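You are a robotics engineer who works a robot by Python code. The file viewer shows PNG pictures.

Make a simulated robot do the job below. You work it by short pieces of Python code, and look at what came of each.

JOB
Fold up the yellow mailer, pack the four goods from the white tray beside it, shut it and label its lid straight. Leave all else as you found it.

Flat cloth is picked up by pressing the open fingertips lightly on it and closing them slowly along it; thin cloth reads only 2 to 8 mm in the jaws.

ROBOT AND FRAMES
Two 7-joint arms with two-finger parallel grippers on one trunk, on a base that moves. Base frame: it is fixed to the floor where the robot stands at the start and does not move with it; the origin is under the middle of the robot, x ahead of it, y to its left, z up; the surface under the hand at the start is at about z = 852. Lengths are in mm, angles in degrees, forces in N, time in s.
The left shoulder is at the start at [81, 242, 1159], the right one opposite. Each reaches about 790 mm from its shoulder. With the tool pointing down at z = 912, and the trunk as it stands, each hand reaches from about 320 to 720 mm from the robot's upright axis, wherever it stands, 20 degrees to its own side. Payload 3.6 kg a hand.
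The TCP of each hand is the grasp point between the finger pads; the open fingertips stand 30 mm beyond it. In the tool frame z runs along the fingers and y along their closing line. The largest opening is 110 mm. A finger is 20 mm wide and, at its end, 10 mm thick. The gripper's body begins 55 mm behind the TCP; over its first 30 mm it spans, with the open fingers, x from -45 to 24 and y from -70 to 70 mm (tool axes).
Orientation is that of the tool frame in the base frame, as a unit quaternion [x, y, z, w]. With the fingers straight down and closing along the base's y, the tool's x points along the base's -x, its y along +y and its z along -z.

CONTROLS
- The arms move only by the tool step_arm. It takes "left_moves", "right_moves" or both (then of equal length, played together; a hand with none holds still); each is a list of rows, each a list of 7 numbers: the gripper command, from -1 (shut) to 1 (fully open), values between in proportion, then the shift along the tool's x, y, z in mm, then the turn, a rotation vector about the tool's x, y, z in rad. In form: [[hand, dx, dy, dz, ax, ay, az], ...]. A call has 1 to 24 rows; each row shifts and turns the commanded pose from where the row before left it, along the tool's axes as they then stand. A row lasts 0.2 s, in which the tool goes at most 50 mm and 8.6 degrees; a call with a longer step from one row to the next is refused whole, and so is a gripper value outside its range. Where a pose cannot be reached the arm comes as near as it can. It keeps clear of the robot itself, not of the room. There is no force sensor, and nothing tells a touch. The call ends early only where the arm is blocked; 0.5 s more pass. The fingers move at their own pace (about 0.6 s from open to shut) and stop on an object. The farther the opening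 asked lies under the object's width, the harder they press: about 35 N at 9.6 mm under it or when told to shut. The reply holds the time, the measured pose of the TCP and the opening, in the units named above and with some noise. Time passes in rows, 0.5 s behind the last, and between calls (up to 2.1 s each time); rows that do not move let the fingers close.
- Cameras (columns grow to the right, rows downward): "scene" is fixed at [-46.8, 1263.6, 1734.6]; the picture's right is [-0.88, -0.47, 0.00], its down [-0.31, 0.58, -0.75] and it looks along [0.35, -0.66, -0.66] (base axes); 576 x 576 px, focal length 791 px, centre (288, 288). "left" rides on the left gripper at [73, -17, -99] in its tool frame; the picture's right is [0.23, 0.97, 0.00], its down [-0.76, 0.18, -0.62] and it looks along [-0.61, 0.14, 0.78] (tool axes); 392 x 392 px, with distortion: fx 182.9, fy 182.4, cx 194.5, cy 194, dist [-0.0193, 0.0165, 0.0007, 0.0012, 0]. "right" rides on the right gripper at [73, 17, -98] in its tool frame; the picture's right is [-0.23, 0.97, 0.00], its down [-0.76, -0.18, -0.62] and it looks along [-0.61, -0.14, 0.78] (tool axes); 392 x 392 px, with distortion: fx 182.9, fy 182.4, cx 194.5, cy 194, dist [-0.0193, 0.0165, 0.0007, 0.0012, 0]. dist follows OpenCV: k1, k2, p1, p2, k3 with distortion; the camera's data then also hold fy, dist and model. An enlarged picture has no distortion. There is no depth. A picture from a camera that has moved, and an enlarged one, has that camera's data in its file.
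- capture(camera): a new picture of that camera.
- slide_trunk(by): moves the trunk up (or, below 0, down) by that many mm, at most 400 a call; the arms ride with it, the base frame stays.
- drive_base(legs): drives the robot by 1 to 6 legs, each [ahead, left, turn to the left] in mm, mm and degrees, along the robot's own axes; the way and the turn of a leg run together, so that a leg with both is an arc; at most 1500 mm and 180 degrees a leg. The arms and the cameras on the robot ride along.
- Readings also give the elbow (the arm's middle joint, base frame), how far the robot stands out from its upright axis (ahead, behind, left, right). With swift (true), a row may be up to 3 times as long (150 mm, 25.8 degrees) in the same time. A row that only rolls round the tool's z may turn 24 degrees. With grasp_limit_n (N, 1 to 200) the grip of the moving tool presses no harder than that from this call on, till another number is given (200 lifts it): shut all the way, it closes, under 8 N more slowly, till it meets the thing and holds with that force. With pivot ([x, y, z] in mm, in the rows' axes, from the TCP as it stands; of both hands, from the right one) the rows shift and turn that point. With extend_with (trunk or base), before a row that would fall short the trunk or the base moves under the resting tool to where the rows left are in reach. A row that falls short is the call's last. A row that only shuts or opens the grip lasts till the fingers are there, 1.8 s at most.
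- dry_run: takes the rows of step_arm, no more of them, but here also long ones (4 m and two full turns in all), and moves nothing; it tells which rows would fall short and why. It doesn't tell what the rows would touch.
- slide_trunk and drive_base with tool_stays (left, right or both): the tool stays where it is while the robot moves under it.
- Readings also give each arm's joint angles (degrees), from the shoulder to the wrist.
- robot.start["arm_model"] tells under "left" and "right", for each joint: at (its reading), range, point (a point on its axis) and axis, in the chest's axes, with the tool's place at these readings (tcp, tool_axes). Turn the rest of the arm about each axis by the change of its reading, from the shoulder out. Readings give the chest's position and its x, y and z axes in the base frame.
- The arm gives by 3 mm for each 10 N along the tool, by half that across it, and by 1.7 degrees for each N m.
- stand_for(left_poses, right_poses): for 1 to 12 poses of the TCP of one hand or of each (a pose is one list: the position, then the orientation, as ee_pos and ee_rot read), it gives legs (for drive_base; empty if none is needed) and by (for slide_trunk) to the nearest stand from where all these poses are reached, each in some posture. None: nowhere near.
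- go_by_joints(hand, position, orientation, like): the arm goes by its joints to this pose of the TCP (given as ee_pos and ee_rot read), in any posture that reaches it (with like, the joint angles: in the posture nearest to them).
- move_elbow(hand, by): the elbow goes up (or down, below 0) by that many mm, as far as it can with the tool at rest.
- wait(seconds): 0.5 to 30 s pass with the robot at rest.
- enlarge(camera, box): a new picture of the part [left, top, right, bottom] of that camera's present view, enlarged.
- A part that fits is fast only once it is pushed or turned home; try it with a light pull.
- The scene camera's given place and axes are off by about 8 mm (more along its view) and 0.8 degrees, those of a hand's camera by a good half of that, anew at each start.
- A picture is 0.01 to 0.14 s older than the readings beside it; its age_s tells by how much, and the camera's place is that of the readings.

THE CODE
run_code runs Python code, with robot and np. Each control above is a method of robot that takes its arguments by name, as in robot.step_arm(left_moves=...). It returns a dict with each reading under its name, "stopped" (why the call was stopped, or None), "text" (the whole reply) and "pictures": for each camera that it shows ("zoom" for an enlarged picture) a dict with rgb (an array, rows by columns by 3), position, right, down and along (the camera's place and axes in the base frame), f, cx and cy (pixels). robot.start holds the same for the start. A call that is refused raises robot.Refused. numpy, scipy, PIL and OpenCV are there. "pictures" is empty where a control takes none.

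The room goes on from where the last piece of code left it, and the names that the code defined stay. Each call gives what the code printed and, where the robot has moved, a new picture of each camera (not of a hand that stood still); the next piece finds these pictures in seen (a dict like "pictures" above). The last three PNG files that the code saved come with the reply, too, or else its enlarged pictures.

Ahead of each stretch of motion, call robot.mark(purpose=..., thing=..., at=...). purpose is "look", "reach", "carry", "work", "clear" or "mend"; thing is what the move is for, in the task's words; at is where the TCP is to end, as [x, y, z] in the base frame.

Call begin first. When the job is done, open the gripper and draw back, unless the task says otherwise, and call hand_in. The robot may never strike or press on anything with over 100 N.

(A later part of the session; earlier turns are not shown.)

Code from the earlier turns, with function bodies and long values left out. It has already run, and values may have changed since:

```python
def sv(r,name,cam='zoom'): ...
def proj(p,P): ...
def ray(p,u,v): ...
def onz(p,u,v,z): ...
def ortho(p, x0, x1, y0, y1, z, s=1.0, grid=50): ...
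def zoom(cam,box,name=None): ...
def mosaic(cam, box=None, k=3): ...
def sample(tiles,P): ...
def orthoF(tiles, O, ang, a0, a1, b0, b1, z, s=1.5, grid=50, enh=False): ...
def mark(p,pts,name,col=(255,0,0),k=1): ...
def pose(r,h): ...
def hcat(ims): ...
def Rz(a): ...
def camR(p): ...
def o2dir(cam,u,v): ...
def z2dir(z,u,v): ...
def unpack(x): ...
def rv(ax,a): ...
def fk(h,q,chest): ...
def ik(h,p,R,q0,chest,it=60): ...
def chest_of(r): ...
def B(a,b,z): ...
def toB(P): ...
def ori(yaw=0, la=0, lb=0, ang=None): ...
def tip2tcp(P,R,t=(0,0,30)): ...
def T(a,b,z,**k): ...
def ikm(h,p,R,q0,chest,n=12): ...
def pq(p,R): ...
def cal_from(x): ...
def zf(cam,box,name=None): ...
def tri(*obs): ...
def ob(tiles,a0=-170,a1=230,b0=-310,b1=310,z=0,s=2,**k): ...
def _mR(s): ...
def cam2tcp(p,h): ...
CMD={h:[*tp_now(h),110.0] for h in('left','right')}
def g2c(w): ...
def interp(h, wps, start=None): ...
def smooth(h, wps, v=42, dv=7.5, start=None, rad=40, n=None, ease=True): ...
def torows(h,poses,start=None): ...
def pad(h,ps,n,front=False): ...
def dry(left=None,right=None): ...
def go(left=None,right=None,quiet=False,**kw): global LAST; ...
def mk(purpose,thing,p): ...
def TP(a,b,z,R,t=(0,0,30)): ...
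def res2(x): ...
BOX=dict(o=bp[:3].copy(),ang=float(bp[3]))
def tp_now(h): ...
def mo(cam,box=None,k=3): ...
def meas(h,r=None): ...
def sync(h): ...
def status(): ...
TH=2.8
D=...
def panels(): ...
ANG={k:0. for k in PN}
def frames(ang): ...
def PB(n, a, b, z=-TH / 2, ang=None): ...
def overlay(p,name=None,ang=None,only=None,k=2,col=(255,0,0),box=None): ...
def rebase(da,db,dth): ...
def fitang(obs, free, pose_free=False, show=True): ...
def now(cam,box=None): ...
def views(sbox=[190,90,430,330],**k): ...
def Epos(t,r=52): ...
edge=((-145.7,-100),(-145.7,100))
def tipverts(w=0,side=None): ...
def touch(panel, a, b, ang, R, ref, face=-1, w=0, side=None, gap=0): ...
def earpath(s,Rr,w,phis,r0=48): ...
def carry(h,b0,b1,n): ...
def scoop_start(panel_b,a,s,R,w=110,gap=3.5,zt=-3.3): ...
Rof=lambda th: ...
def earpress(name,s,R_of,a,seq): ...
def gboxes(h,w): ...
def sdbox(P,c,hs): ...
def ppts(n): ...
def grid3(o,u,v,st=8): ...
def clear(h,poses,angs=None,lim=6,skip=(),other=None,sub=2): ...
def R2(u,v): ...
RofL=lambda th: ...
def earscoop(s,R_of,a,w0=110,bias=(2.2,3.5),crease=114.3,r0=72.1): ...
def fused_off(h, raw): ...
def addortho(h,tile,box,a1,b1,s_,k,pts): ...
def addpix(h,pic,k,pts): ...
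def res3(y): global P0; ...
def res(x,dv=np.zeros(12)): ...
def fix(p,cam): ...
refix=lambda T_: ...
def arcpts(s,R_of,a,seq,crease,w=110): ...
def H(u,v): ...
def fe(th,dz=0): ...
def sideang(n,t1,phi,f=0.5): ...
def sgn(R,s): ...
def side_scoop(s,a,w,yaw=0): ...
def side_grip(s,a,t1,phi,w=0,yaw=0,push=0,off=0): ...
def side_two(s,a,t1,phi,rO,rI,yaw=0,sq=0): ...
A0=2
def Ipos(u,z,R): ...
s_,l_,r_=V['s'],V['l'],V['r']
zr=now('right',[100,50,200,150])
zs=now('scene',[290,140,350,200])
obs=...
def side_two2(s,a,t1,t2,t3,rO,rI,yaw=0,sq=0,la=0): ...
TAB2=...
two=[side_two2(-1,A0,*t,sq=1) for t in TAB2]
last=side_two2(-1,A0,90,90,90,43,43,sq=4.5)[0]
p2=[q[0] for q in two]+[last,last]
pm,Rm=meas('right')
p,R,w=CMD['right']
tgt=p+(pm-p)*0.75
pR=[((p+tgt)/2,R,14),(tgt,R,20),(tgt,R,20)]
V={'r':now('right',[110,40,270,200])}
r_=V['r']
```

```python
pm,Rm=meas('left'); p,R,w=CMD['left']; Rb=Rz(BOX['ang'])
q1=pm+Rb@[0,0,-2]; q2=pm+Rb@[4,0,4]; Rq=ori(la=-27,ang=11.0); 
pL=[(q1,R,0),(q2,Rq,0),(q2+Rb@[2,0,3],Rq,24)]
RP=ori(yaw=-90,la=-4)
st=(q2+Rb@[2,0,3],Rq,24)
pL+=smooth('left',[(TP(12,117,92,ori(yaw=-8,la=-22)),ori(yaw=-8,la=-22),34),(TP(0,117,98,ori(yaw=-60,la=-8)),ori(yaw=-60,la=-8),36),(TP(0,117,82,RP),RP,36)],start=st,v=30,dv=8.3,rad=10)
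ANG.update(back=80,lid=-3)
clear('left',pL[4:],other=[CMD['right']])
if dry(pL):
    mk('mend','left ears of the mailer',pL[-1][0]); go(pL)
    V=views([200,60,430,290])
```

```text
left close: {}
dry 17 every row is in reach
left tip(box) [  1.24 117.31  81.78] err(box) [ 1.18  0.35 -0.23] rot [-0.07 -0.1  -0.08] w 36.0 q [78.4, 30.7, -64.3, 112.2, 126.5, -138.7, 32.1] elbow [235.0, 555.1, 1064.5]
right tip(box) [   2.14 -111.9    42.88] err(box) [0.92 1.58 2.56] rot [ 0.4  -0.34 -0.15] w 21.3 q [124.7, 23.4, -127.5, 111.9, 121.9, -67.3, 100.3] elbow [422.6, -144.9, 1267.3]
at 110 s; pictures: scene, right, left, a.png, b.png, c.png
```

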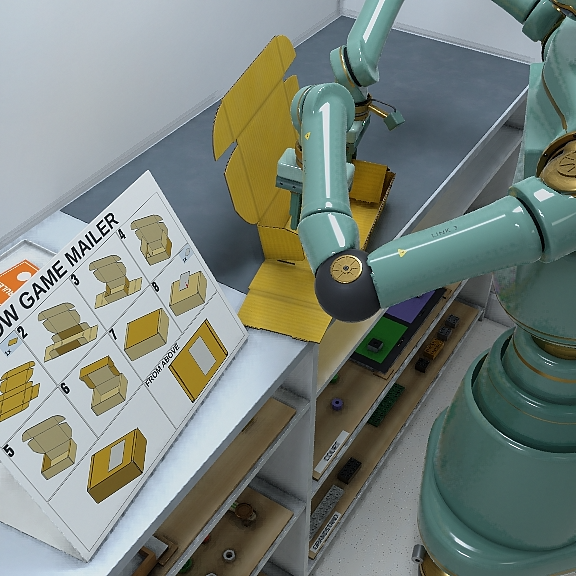

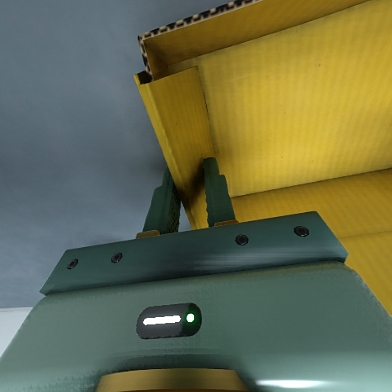

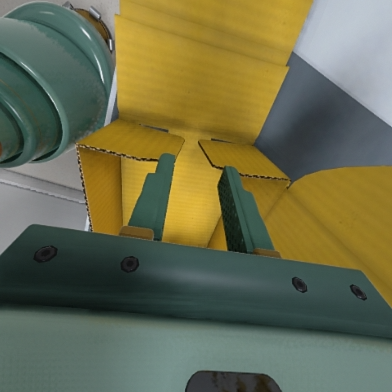

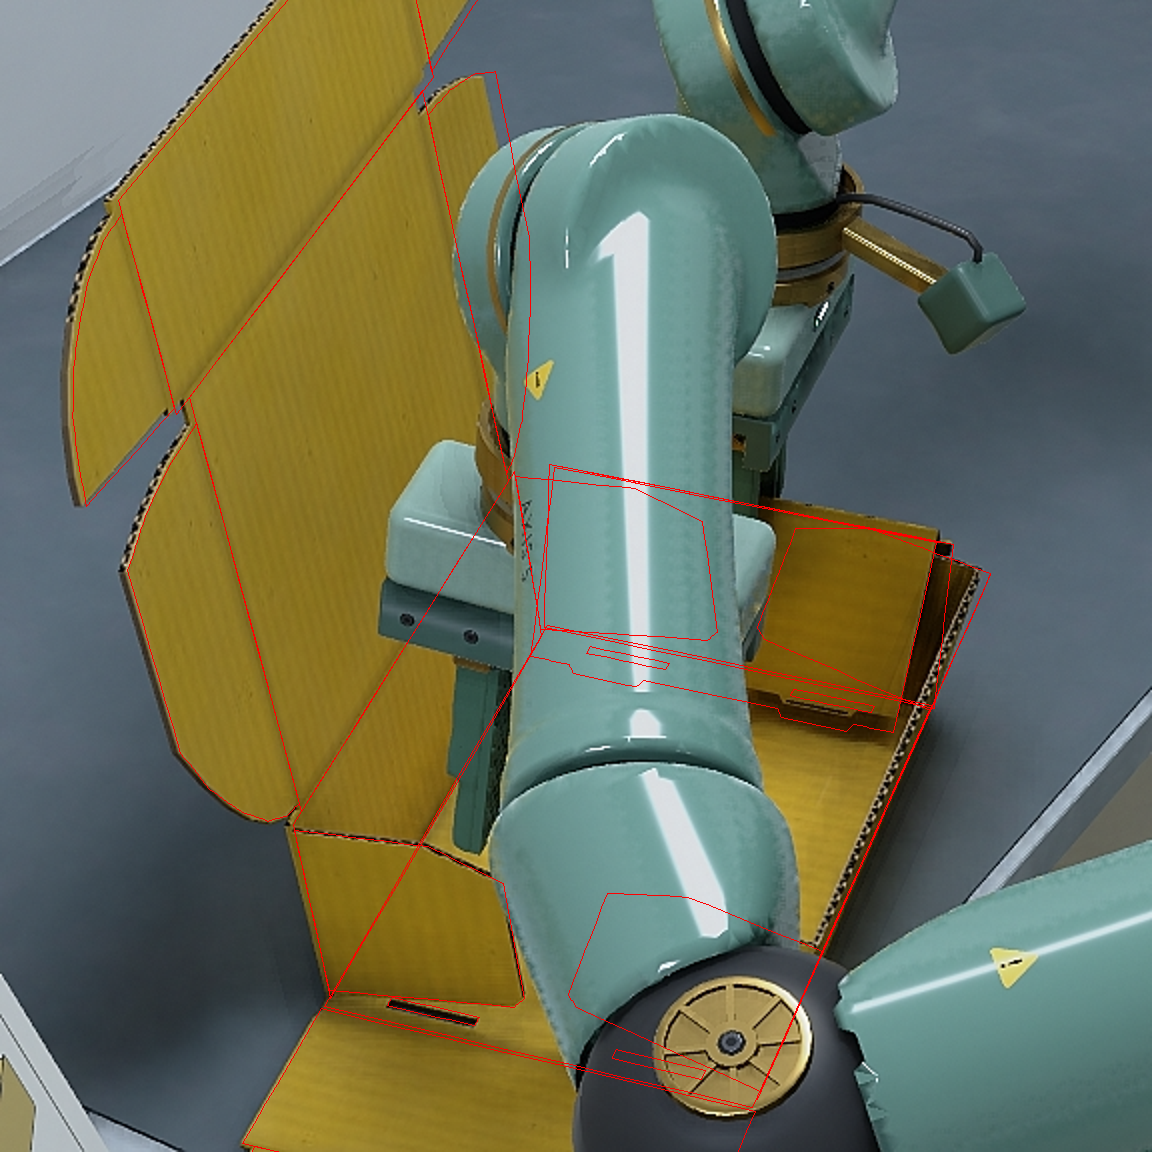

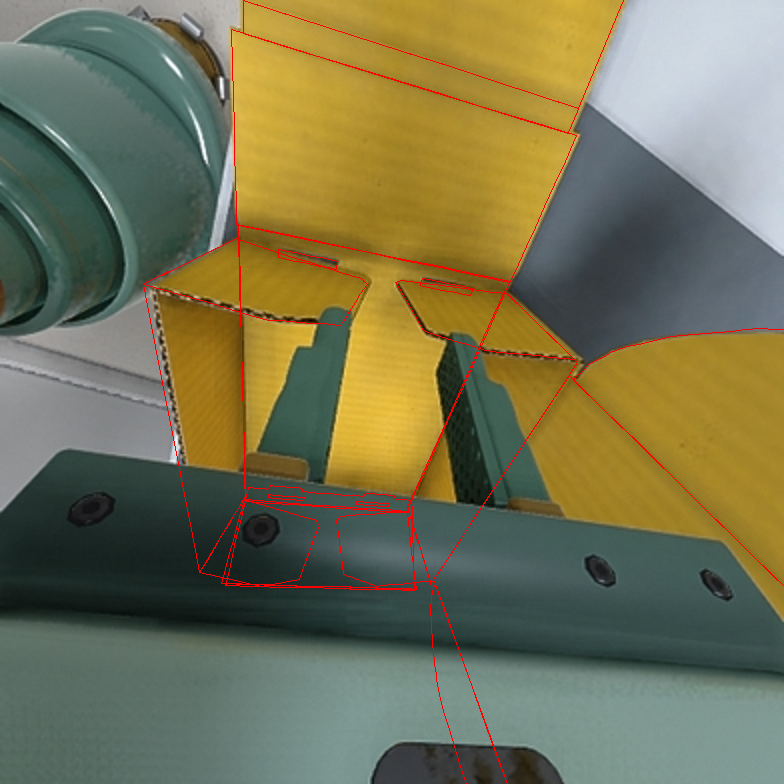

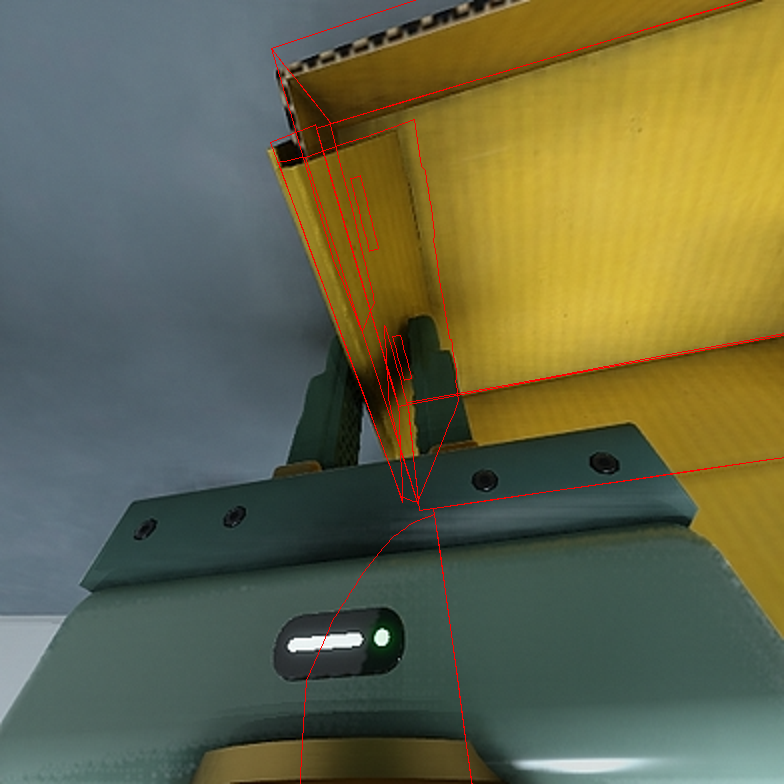

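```python
rebase(1.0,0.8,0); sync('left'); RP=ori(yaw=-90,la=-2)
pL=[(TP(0,115.5,z,RP),RP,w) for z,w in ((72,34),(67,30),(62,21),(58,13),(54.5,7),(52.5,7),(52.5,7))]
ANG.update(front=90,back=90,lid=-3); clear('left',pL,skip=('fearL','bearL'),other=[CMD['right']])
if dry(pL):
    mk('work','left ears of the mailer',pL[-1][0]); go(pL)
    ANG.update(stripR=75,innerR=92); V={'s':now('scene',[330,140,410,220]),'r':now('right',[110,20,290,200]),'l':now('left')}
    hcat([overlay(V['r'],only=['xx']),overlay(V['s'],only=['xx'],k=1)]).save('a.png'); hcat([overlay(V['r'],only=['outerR','stripR','innerR','fearR','front','base']),overlay(V['l'],only=['front','fear','base','back','bear'])]).save('b.png')
```

```text
left close: {}
dry 7 every row is in reach
left tip(box) [  1.58 115.25  56.23] err(box) [ 1.54 -0.33  3.73] rot [ 0.16 -0.07  0.02] w 5.1 q [73.9, 29.4, -63.3, 109.8, 123.5, -139.1, 29.9] elbow [231.8, 547.0, 1045.5]
right tip(box) [   0.66 -113.44   41.93] err(box) [0.53 0.92 1.61] rot [ 0.24 -0.17 -0.19] w 20.8 q [124.6, 23.3, -127.5, 111.8, 122.0, -67.4, 100.3] elbow [422.6, -144.9, 1267.3]
at 112 s; pictures: scene, left, a.png, b.png
```

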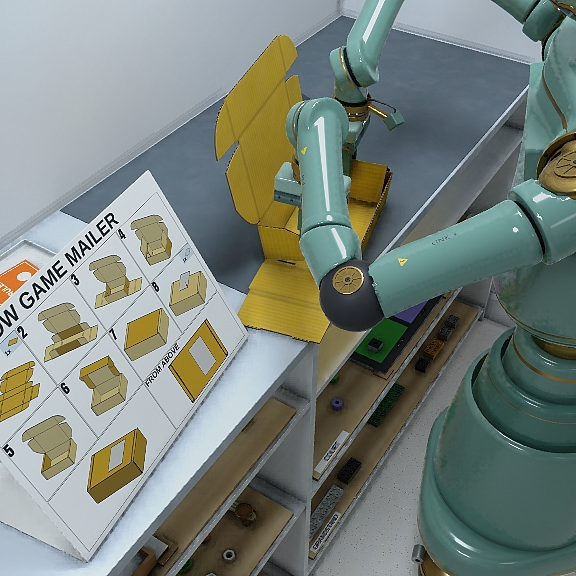

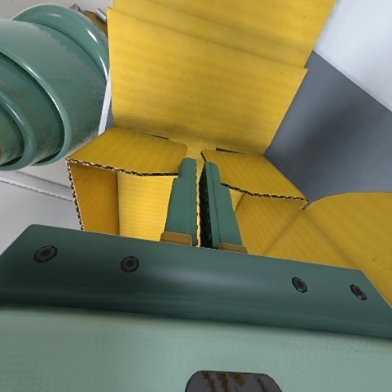

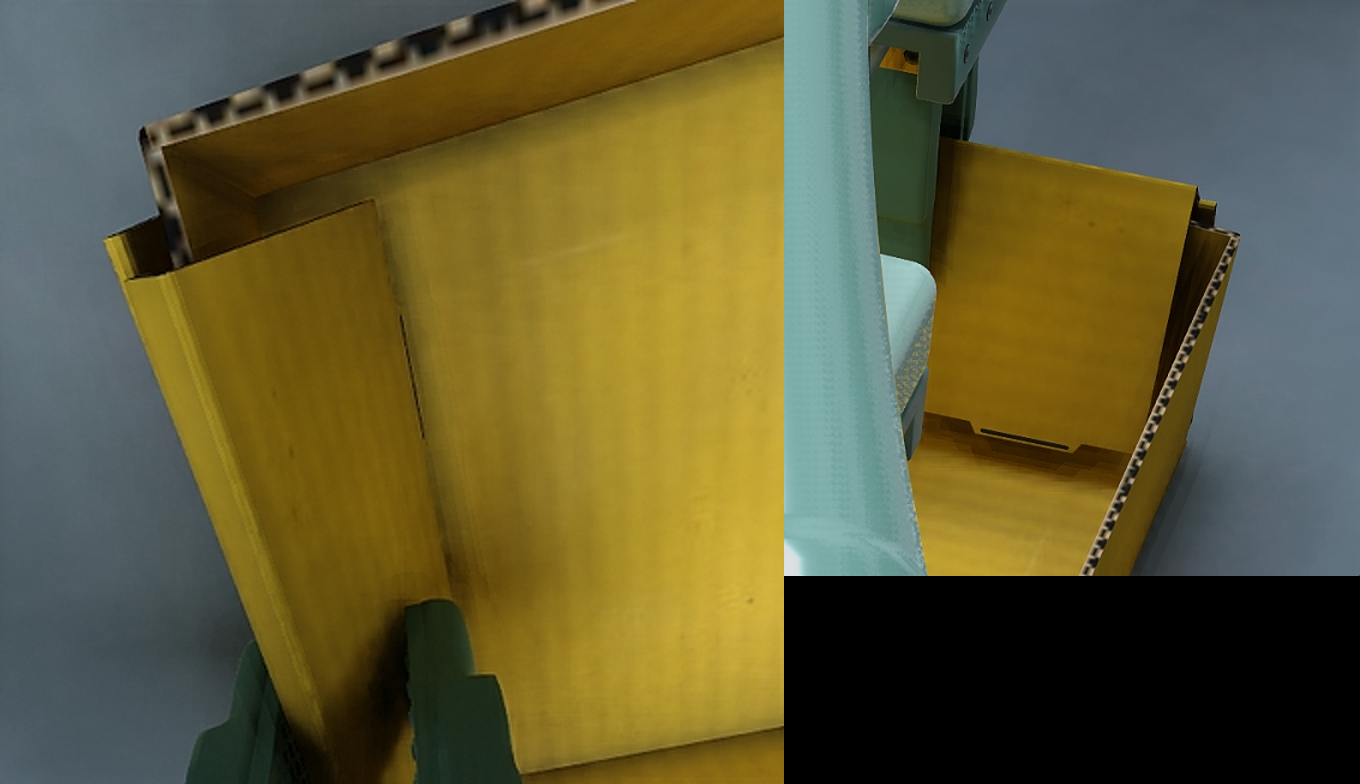

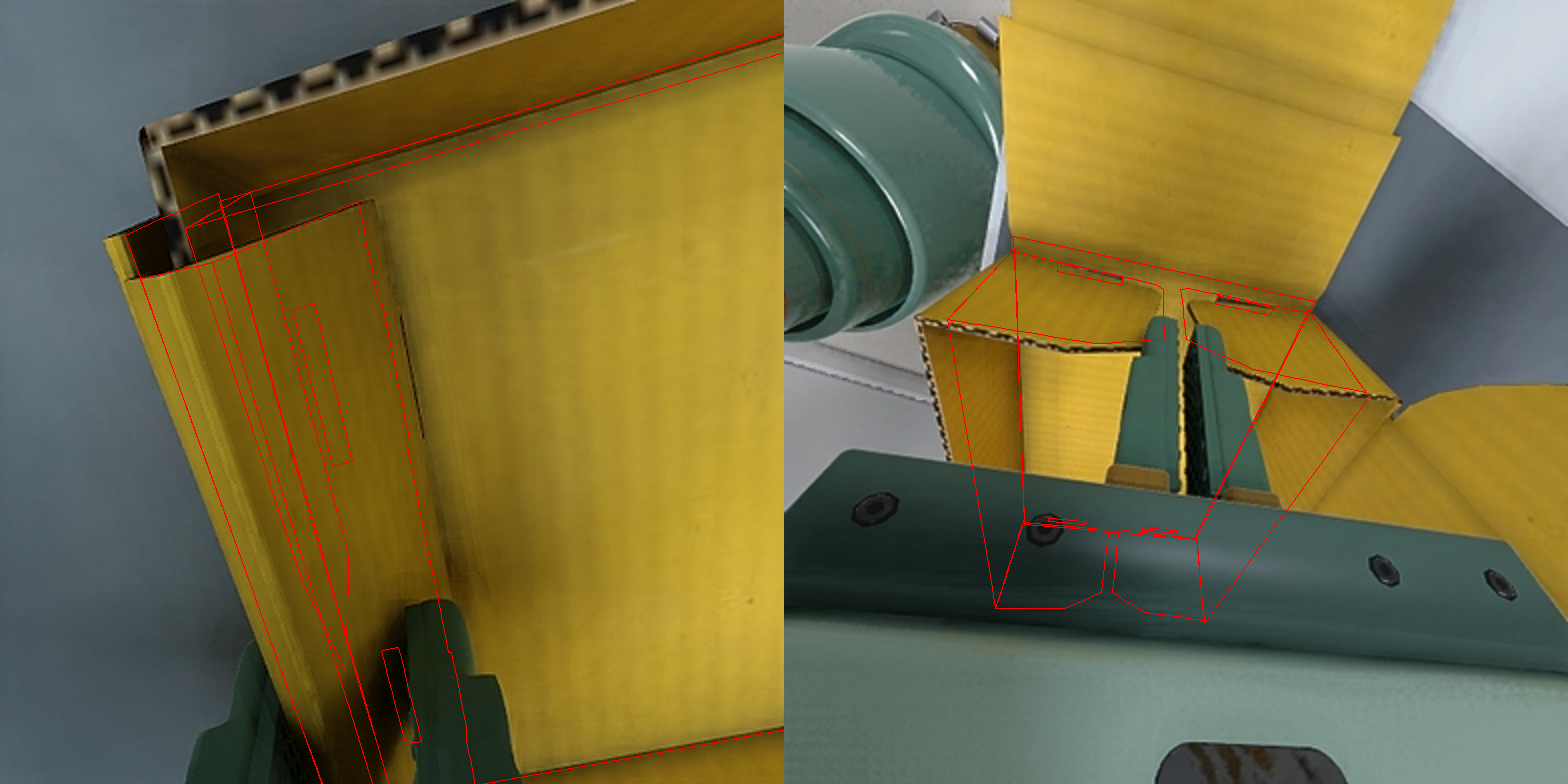

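```python
RP=ori(yaw=-90,la=-0.5)
seq=[(68,7),(80,7),(82,50),(80,89),(73,89),(68,89),(66,83),(64,76),(62,70),(60.5,65),(60.5,65)]
pL=[(TP(-1,115.5,z,RP),RP,w) for z,w in seq]
if dry(pL):
    mk('mend','left ears of the mailer',pL[-1][0]); go(pL)
    V={'s':now('scene',[330,140,410,220]),'r':now('right',[110,20,290,200]),'l':now('left')}
    hcat([overlay(V['r'],only=['xx']),overlay(V['s'],only=['xx'],k=1)]).save('a.png'); hcat([overlay(V['r'],only=['outerR','stripR','innerR','fearR','front','base']),overlay(V['l'],only=['front','fear','base','back','bear'])]).save('b.png')
```

```text
dry 11 every row is in reach
left tip(box) [ -0.41 114.26  68.83] err(box) [ 0.4  -1.06  8.33] rot [-0.33 -0.37  0.03] w 63.2 q [76.1, 29.3, -63.5, 109.0, 127.3, -139.8, 30.9] elbow [237.2, 546.1, 1056.2]
right tip(box) [  -0.98 -114.02   40.97] err(box) [-1.07  0.54  0.65] rot [-0.13 -0.09  0.14] w 18.0 q [124.4, 23.0, -127.7, 111.6, 122.0, -67.6, 100.2] elbow [423.7, -139.5, 1264.4]
at 115 s; pictures: scene, left, a.png, b.png
```

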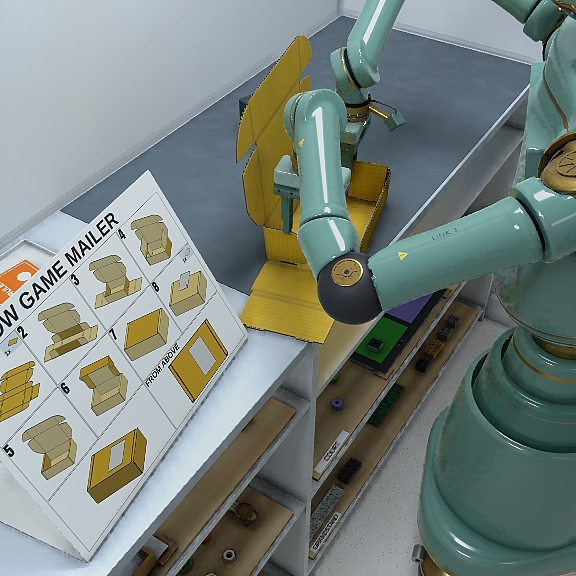

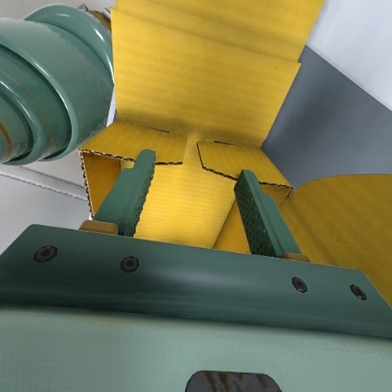

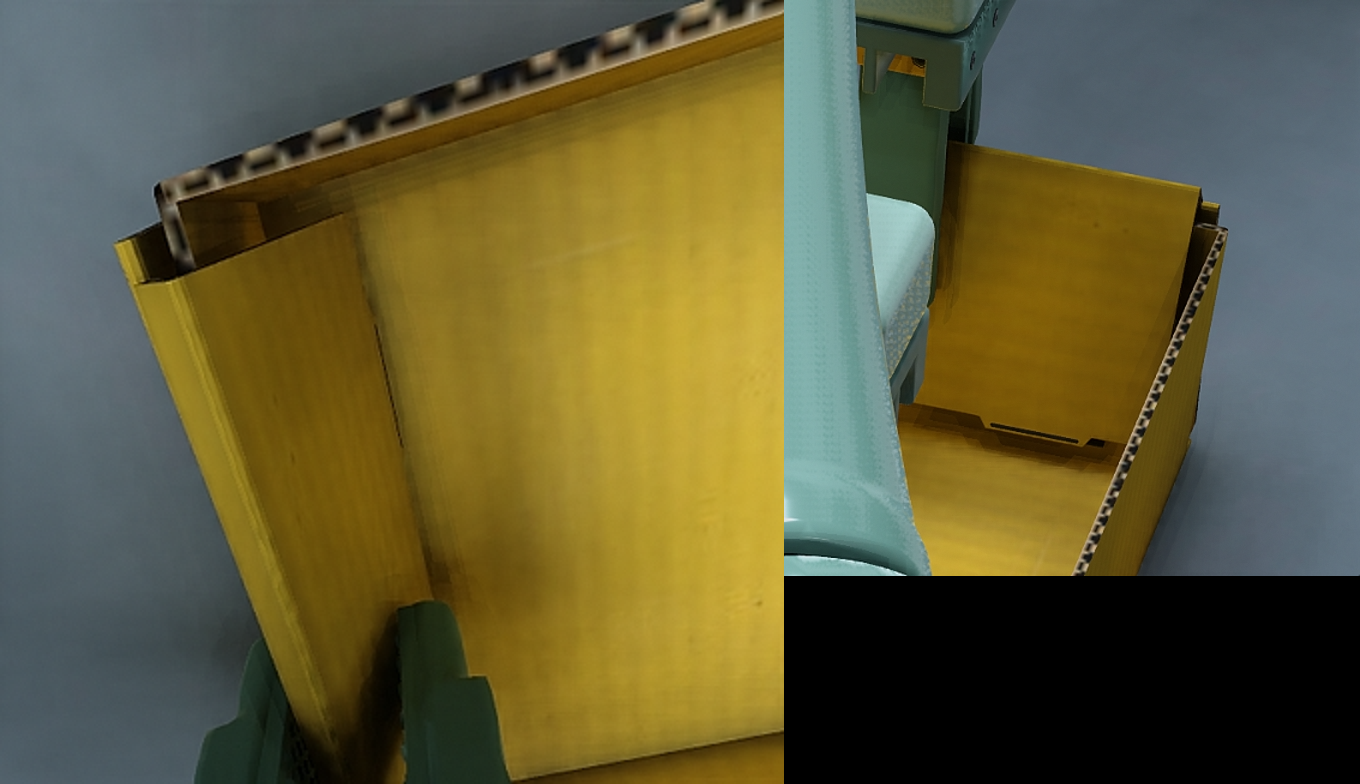

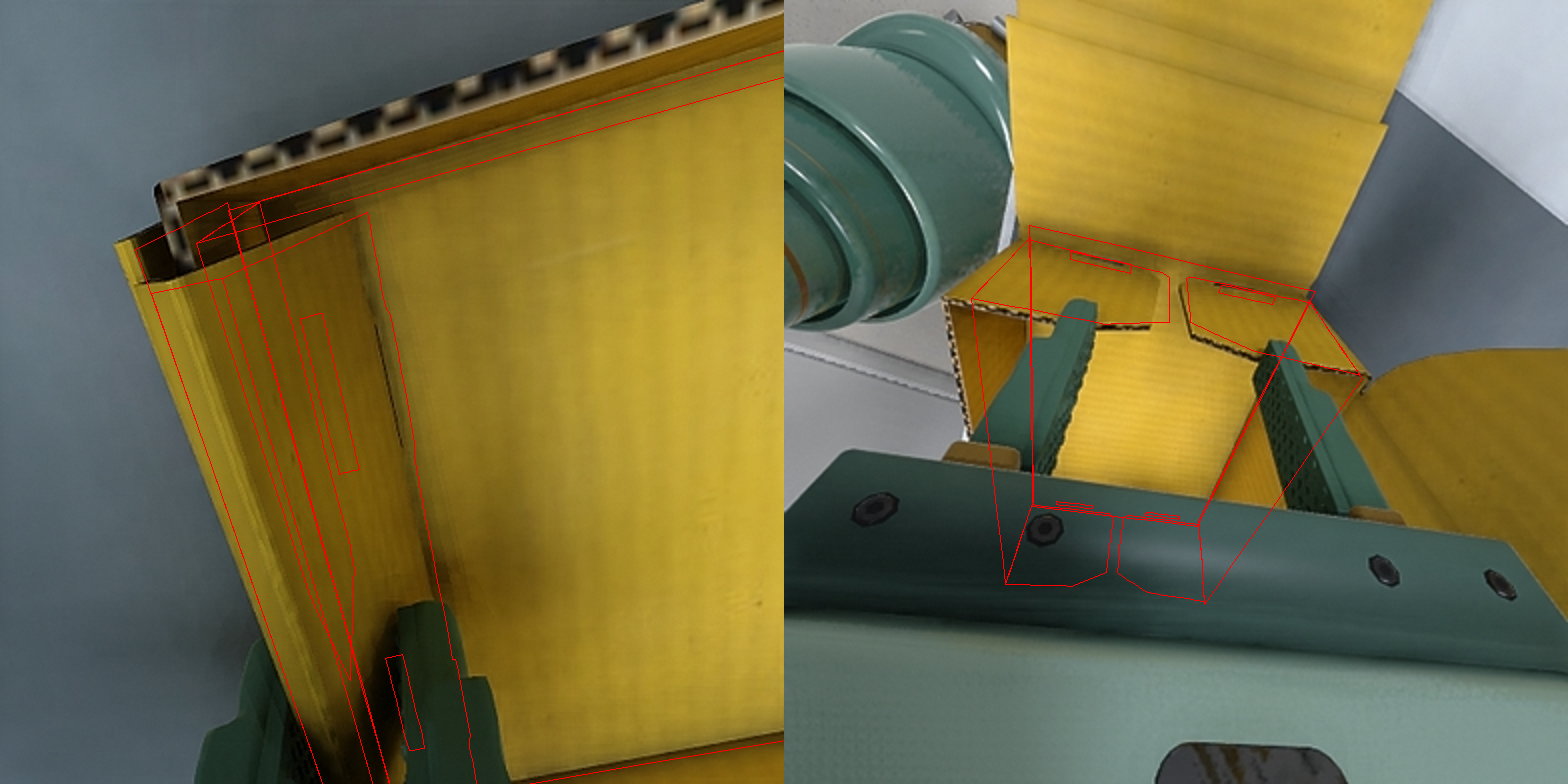

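```python
s_,l_,r_=V['s'],V['l'],V['r']
obs=[(l_,'outerL',(-77.7,194.8,0),*R2(1004,17)),(l_,'outerL',(77.7,194.8,0),*R2(1386,124)),(l_,'front',(-146.3,115.3),*R2(946,298)),(l_,'fearL',(-131.2,187.1),*R2(1149,327)),(l_,'bearL',(131.2,187.1),*R2(1190,336)),(l_,'back',(146.4,115.3),*R2(1369,378)),
(r_,'front',(-146.3,-115.3),*H(166,189)),(r_,'front',edge,*H(700,12)),(r_,'outerR',(-77.7,-194.8,-TH),*H(115,243)),(r_,'innerR',(-70.5,-275.5,-TH),*H(352,212)),(s_,'innerR',(-70.5,-275.5,-TH),1160-784,455),(s_,'innerR',(-54,-278.5,-TH),1083-784,447),(s_,'front',(-146.3,-115.3),1222-784,230),(s_,'innerR',(-72.6,-204.2,-TH),1201-784,187),(s_,'outerR',(-77.7,-194.8,-TH),1220-784,205)]
obs.pop(10)
ANG.update(front=85,back=86,stripR=72,innerR=95)
fitang(obs,['front','back','fearL','bearL','outerR','stripR','innerR'],True)
hcat([overlay(V['r'],only=['outerR','stripR','innerR','fearR','front','base']),overlay(V['s'],only=['outerR','stripR','innerR','fearR','front','base'],k=1)]).save('a.png'); status()
```

```text
{'front': np.float64(86.5), 'back': np.float64(84.2), 'fearL': np.float64(92.4), 'bearL': np.float64(91.8), 'outerR': np.float64(90.8), 'stripR': np.float64(27.2), 'innerR': np.float64(137.8), 'da': np.float64(-3.0), 'db': np.float64(-0.2), 'dth': np.float64(1.0)} max res 2.1 {'o': array([425.47, 216.91, 855.3 ]), 'ang': np.float64(10.353204938096034)}
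left tip(box) [  4.68 114.4   68.83] err(box) [ 0.38 -1.07  8.33] rot [-0.34 -0.36  0.03] w 63.2 q [76.1, 29.3, -63.5, 109.0, 127.3, -139.8, 30.9] elbow [237.2, 546.1, 1056.2]
right tip(box) [   0.04 -113.83   40.97] err(box) [-1.06  0.56  0.65] rot [-0.13 -0.09  0.14] w 18.0 q [124.4, 23.0, -127.7, 111.6, 122.0, -67.6, 100.2] elbow [423.7, -139.5, 1264.4]
at 115 s; pictures: a.png
```

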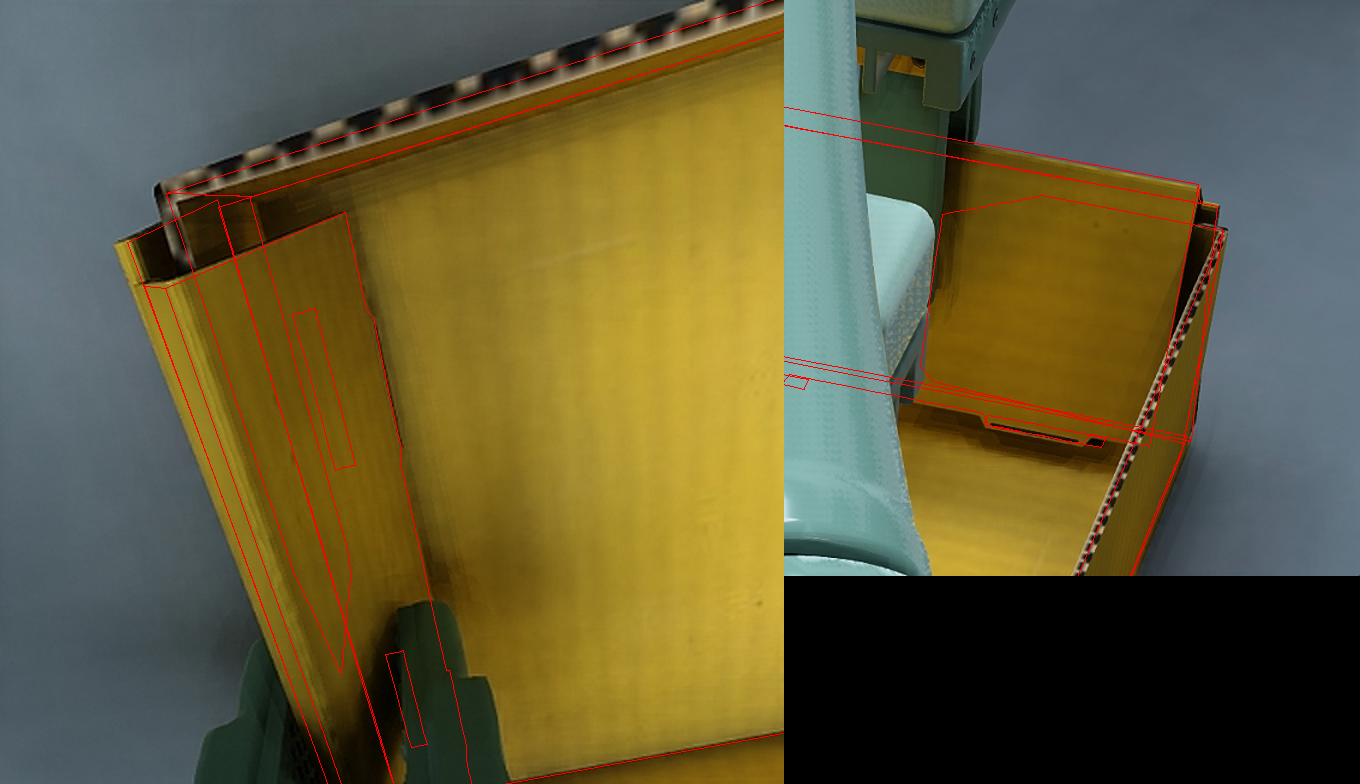

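```python
zr=now('right',[120,50,185,115]); zs=now('scene',[375,155,401,181])
ims=[overlay(zr,only=['xx']),overlay(zs,only=['xx'],k=1)]
hcat(ims).save('a.png')
A=dict(ANG,stripR=45,innerR=121); hcat([overlay(zr,ang=A,only=['outerR','stripR','innerR','fearR']),overlay(zs,ang=A,only=['outerR','stripR','innerR','fearR'],k=1)]).save('b.png')
```

```text
at 115 s; pictures: a.png, b.png
```

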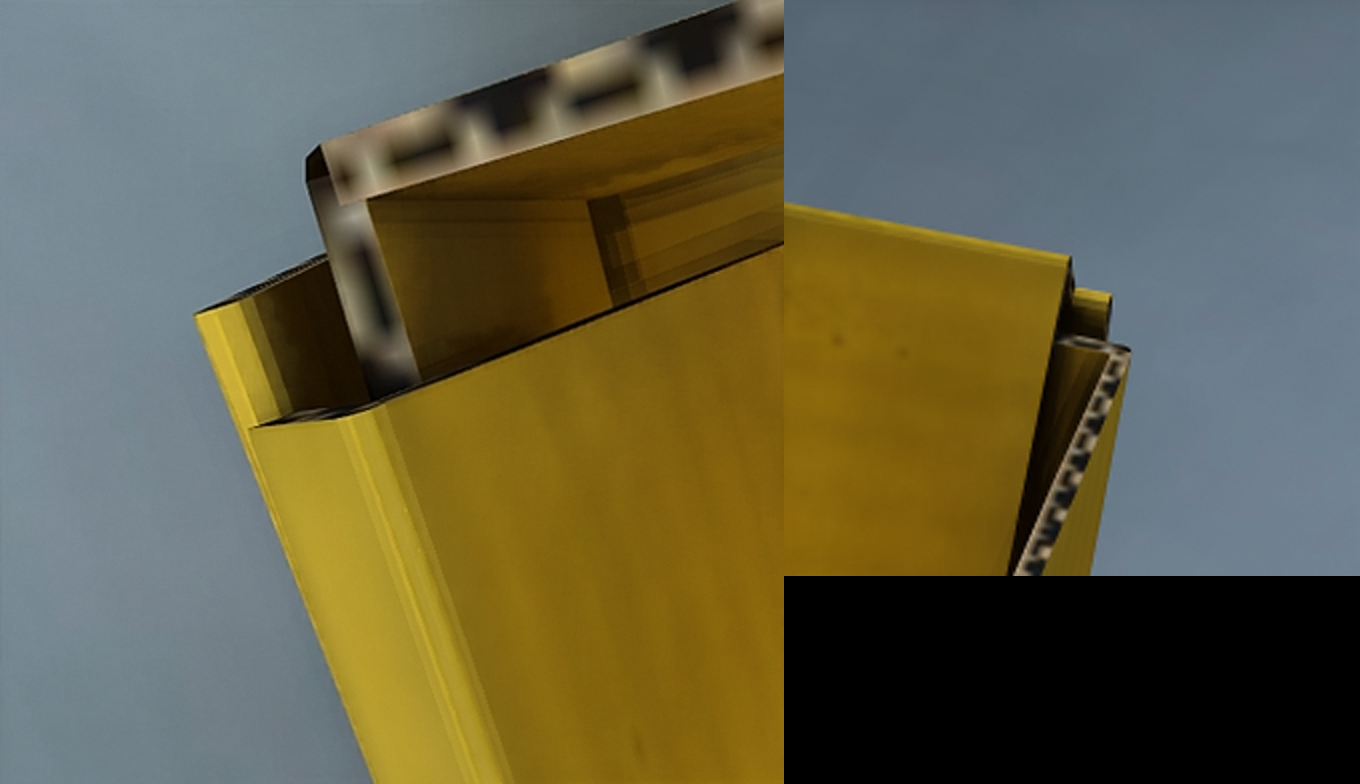

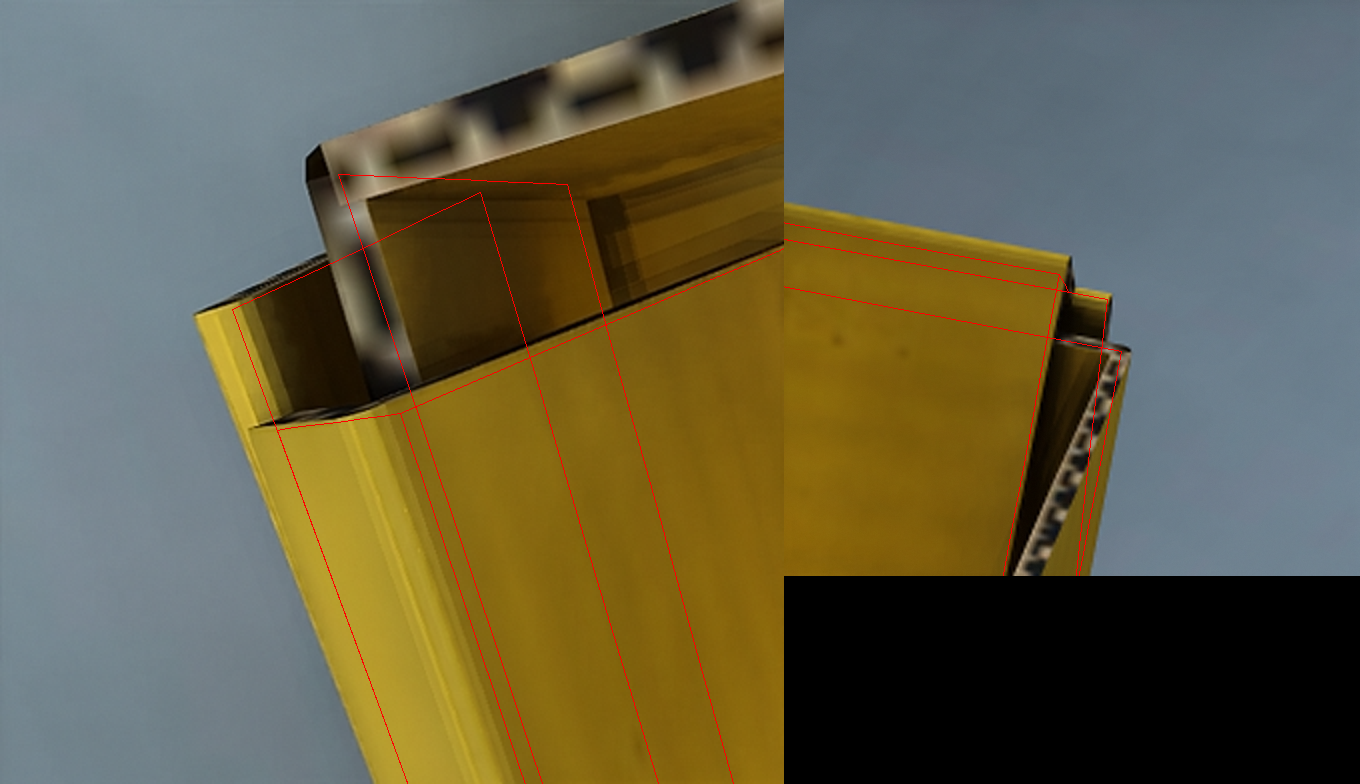

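```python
Rv=ori(); 
pR=[(TP(0,b_,z,Rv),Rv,w) for b_,z,w in ((-115,38,16),(-115.5,34,13),(-116,30,13),(-116,26,13),(-116,23,13),(-116,23,13))]
mk('work','right inner wall of the mailer',pR[-1][0]); go(None,pR)
zr=now('right',[110,20,290,200]); zs=now('scene',[345,150,405,210])
ANG.update(outerR=90,stripR=90,innerR=90)
hcat([overlay(zr,only=['xx']),overlay(zs,only=['xx'],k=1)]).save('a.png'); hcat([overlay(zr,only=['outerR','stripR','innerR','base']),overlay(zs,only=['outerR','stripR','innerR','base'],k=1)]).save('b.png')
```

```text
left tip(box) [  4.74 114.47  68.83] err(box) [ 0.44 -1.01  8.32] rot [-0.34 -0.37  0.04] w 63.2 q [76.1, 29.3, -63.5, 109.0, 127.3, -139.8, 31.0] elbow [235.7, 548.3, 1057.4]
right tip(box) [  -0.05 -115.2    24.42] err(box) [-0.11  0.79  1.42] rot [ 0.02 -0.11  0.1 ] w 13.2 q [122.2, 23.0, -128.4, 111.5, 118.9, -66.1, 99.9] elbow [425.4, -142.0, 1255.0]
at 116 s; pictures: scene, right, a.png, b.png
```

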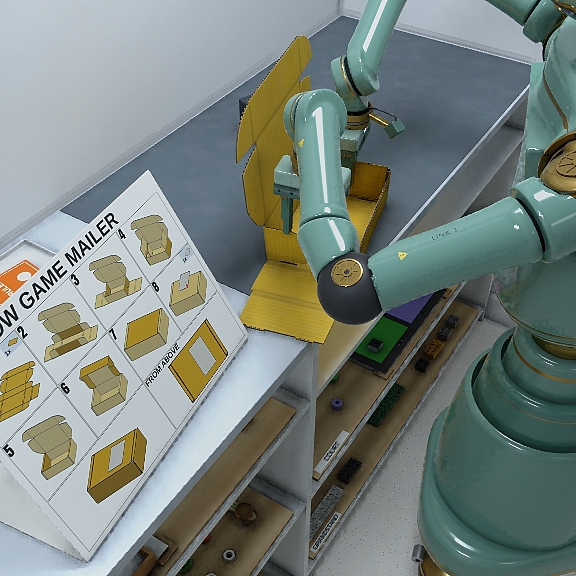

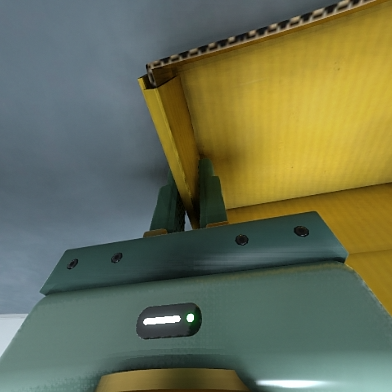

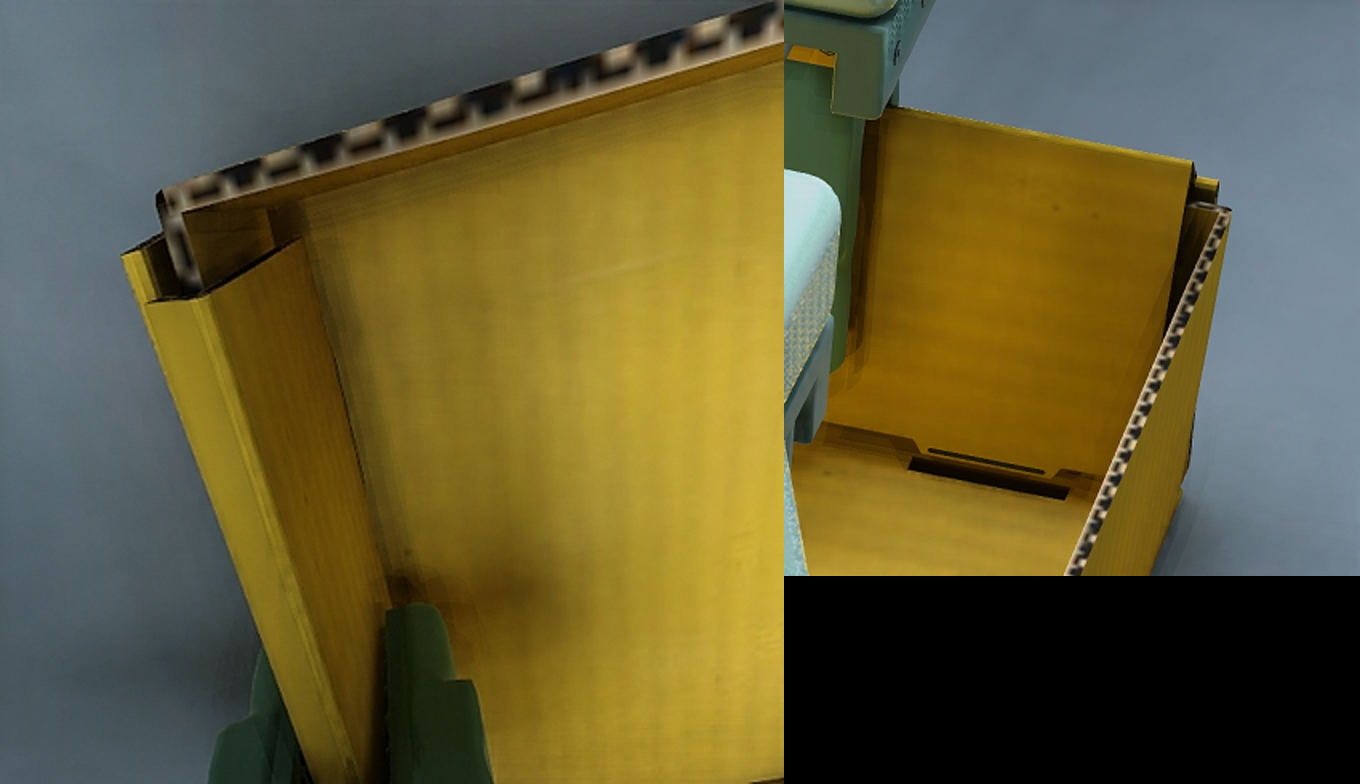

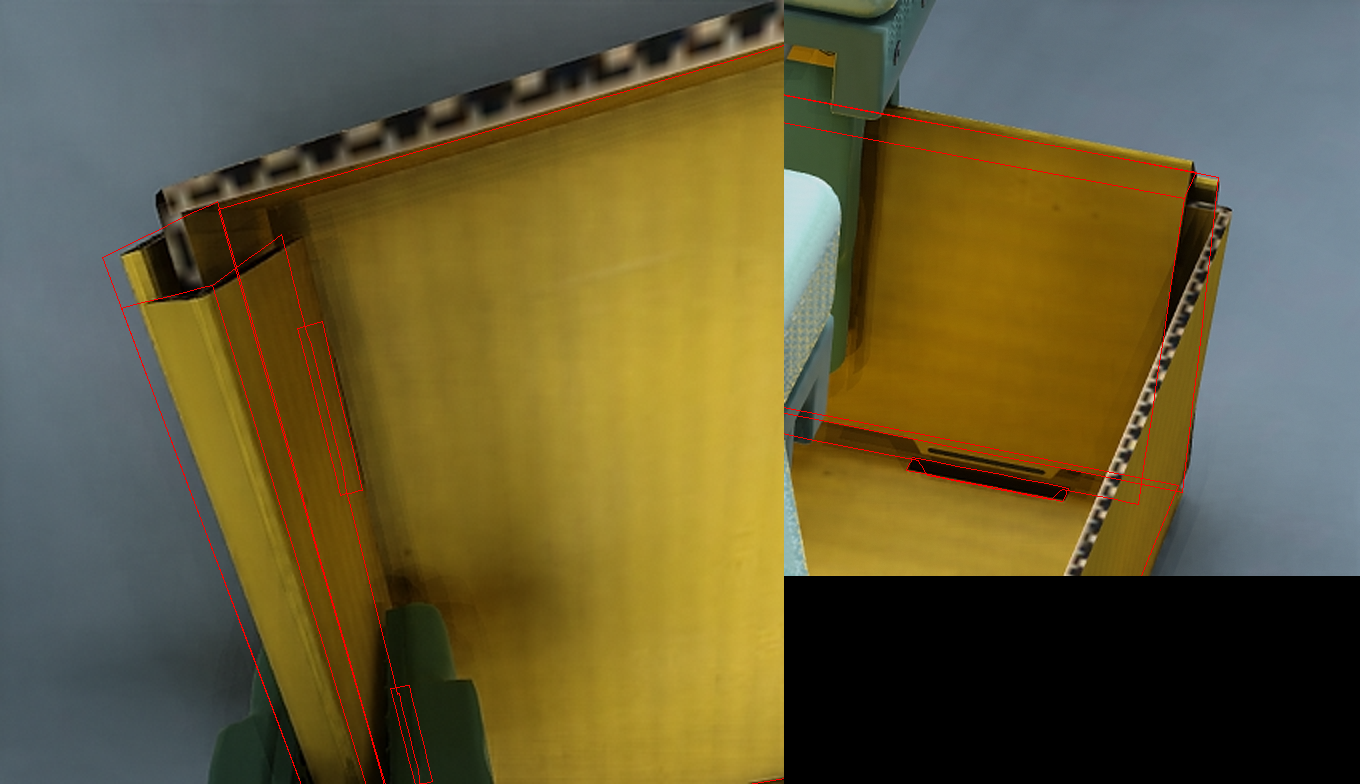

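```python
pR=[]
for la,a_,z,w in ((-7,4,24,13),(-14,9,23,13),(-21,13,22,13),(-28,17,21,13),(-28,17,16,13),(-28,17,11,12.5),(-28,17,6,12.5),(-28,17,2,12.5),(-28,17,2,12.5)):
    R=ori(la=la); pR.append((TP(a_,-116,z,R),R,w))
ANG.update(stripR=40,innerR=138)
clear('right',pR[:5],other=[CMD['left']]); ANG.update(stripR=90,innerR=90); clear('right',[(TP(17,-116,8,R),R,13)],other=[CMD['left']])
if dry(None,pR):
    mk('work','top of the right inner wall',pR[-1][0]); go(None,pR)
    zr=now('right',[110,60,290,240]); zs=now('scene',[345,150,405,210])
    hcat([overlay(zr,only=['xx']),overlay(zs,only=['xx'],k=1)]).save('a.png')
```

```text
right close: {('fearR', 'tip+'): (4.0, 0), ('fearR', 'shank+'): (4.0, 0), ('bearR', 'tip+'): (3.0, 4), ('bearR', 'shank+'): (3.0, 4), ('outerR', 'tip-'): (-0.5, 4), ('outerR', 'shank-'): (-0.5, 4), ('stripR', 'shank+'): (4.7, 4), ('stripR', 'shank-'): (-0.5, 4), ('innerR', 'tip+'): (2.4, 4), ('innerR', 'shank+'): (3.1, 4), ('innerR', 'shank-'): (5.5, 0), ('stripR', 'clamp+'): (2.7, 4), ('stripR', 'clamp-'): (-1.5, 4), ('innerR', 'clamp+'): (2.5, 4), ('innerR', 'clamp-'): (3.5, 3), ('outerR', 'clamp-'): (-1.7, 4), ('stripR', 'body'): (0.1, 4), ('innerR', 'body'): (0.1, 4), ('fearR', 'clamp+'): (4.1, 4), ('fearR', 'clamp-'): (5.5, 4)}
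right close: {('base', 'tip+'): (3.4, 0), ('base', 'tip-'): (3.5, 0), ('fearR', 'tip+'): (5.1, 0), ('fearR', 'shank+'): (4.0, 0), ('fearR', 'clamp+'): (2.1, 0), ('fearR', 'clamp-'): (4.1, 0), ('fearR', 'body'): (1.7, 0), ('bearR', 'tip+'): (3.0, 0), ('bearR', 'shank+'): (3.0, 0), ('outerR', 'tip-'): (-0.5, 0), ('outerR', 'shank-'): (-0.5, 0), ('outerR', 'clamp-'): (-2.5, 0), ('outerR', 'body'): (-1.1, 0), ('stripR', 'shank+'): (1.3, 0), ('stripR', 'clamp+'): (-0.7, 0), ('stripR', 'shank-'): (-0.5, 0), ('stripR', 'clamp-'): (-2.5, 0), ('stripR', 'body'): (-0.8, 0), ('innerR', 'tip+'): (1.3, 0), ('innerR', 'shank+'): (1.3, 0), ('innerR', 'clamp+'): (-0.7, 0), ('innerR', 'body'): (-0.6, 0)}
dry 9 every row is in reach
left tip(box) [  4.58 114.64  68.49] err(box) [ 0.28 -0.85  7.98] rot [-0.32 -0.37  0.05] w 63.2 q [75.6, 29.2, -63.3, 108.8, 127.1, -140.1, 30.8] elbow [236.1, 549.1, 1056.1]
right tip(box) [  15.32 -115.53    8.56] err(box) [-1.44  0.43  6.68] rot [ 0.09  0.52 -0.05] w 14.1 q [113.6, 24.6, -126.1, 126.6, 76.2, -80.7, 140.4] elbow [436.8, -147.7, 1214.3]
at 118 s; pictures: scene, right, a.png
```

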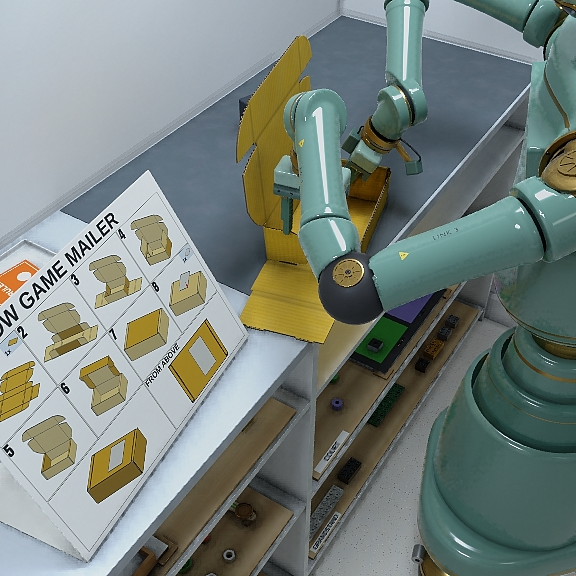

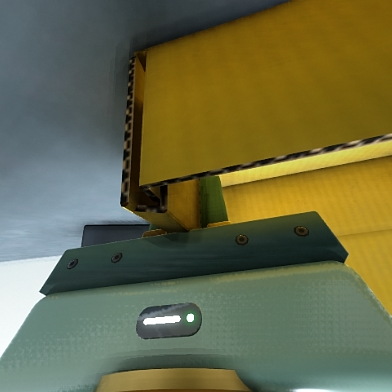

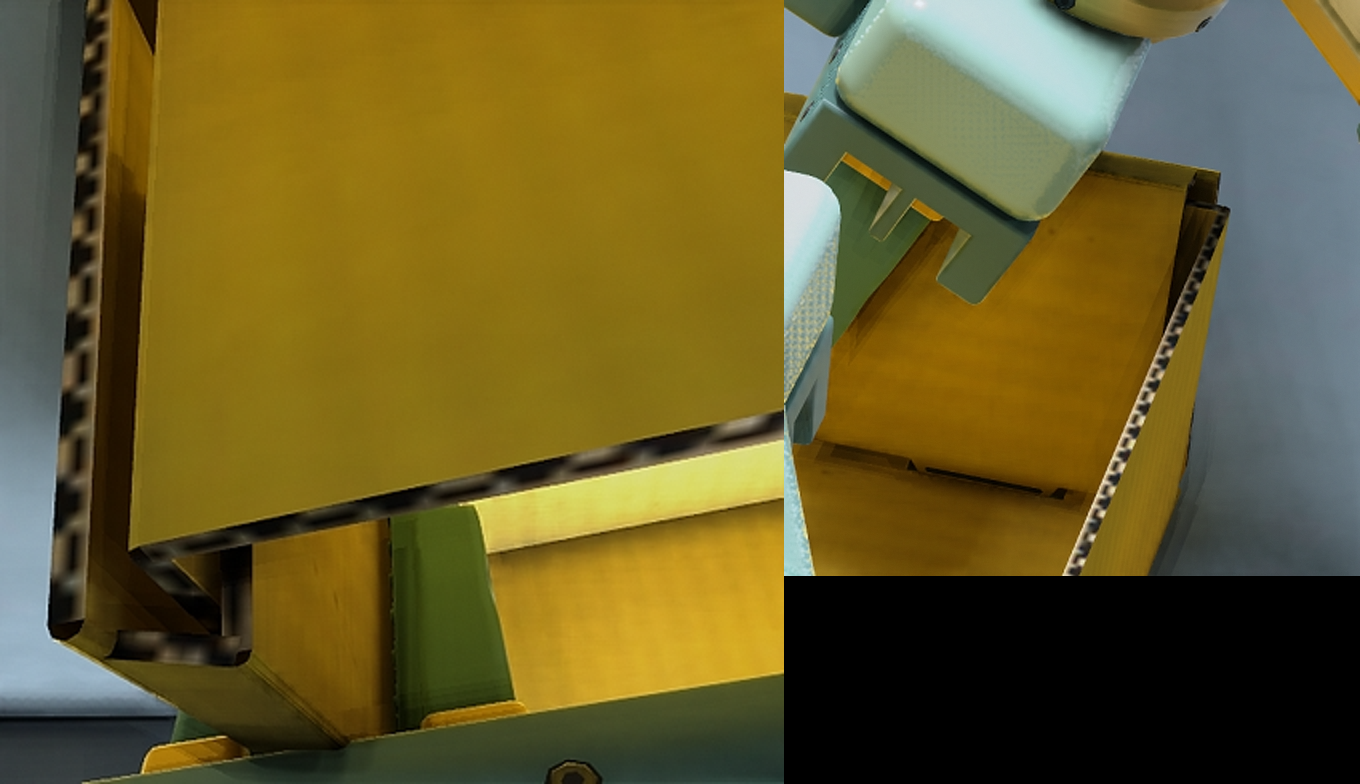

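```python
R=ori(la=-28)
pR=[(TP(17,-116.3,z,R),R,w) for z,w in ((4,9),(4,6),(2,6),(0,6),(0,6))]
mk('work','right inner wall of the mailer',pR[-1][0]); go(None,pR)
zr=now('right',[90,40,290,240]); zs=now('scene',[345,160,395,210])
hcat([overlay(zr,only=['xx']),overlay(zs,only=['xx'],k=1)]).save('a.png')
```

```text
left tip(box) [  4.7  114.67  68.91] err(box) [ 0.4  -0.88  8.41] rot [-0.2  -0.37  0.  ] w 63.7 q [75.5, 29.2, -63.2, 108.7, 127.0, -140.1, 30.7] elbow [237.2, 548.9, 1055.0]
right tip(box) [  14.97 -116.66    8.52] err(box) [-1.74 -0.28  8.68] rot [-0.09  0.62 -0.14] w 12.4 q [113.5, 24.5, -126.1, 126.4, 76.6, -80.8, 140.0] elbow [436.8, -147.7, 1214.3]
at 120 s; pictures: scene, a.png
```

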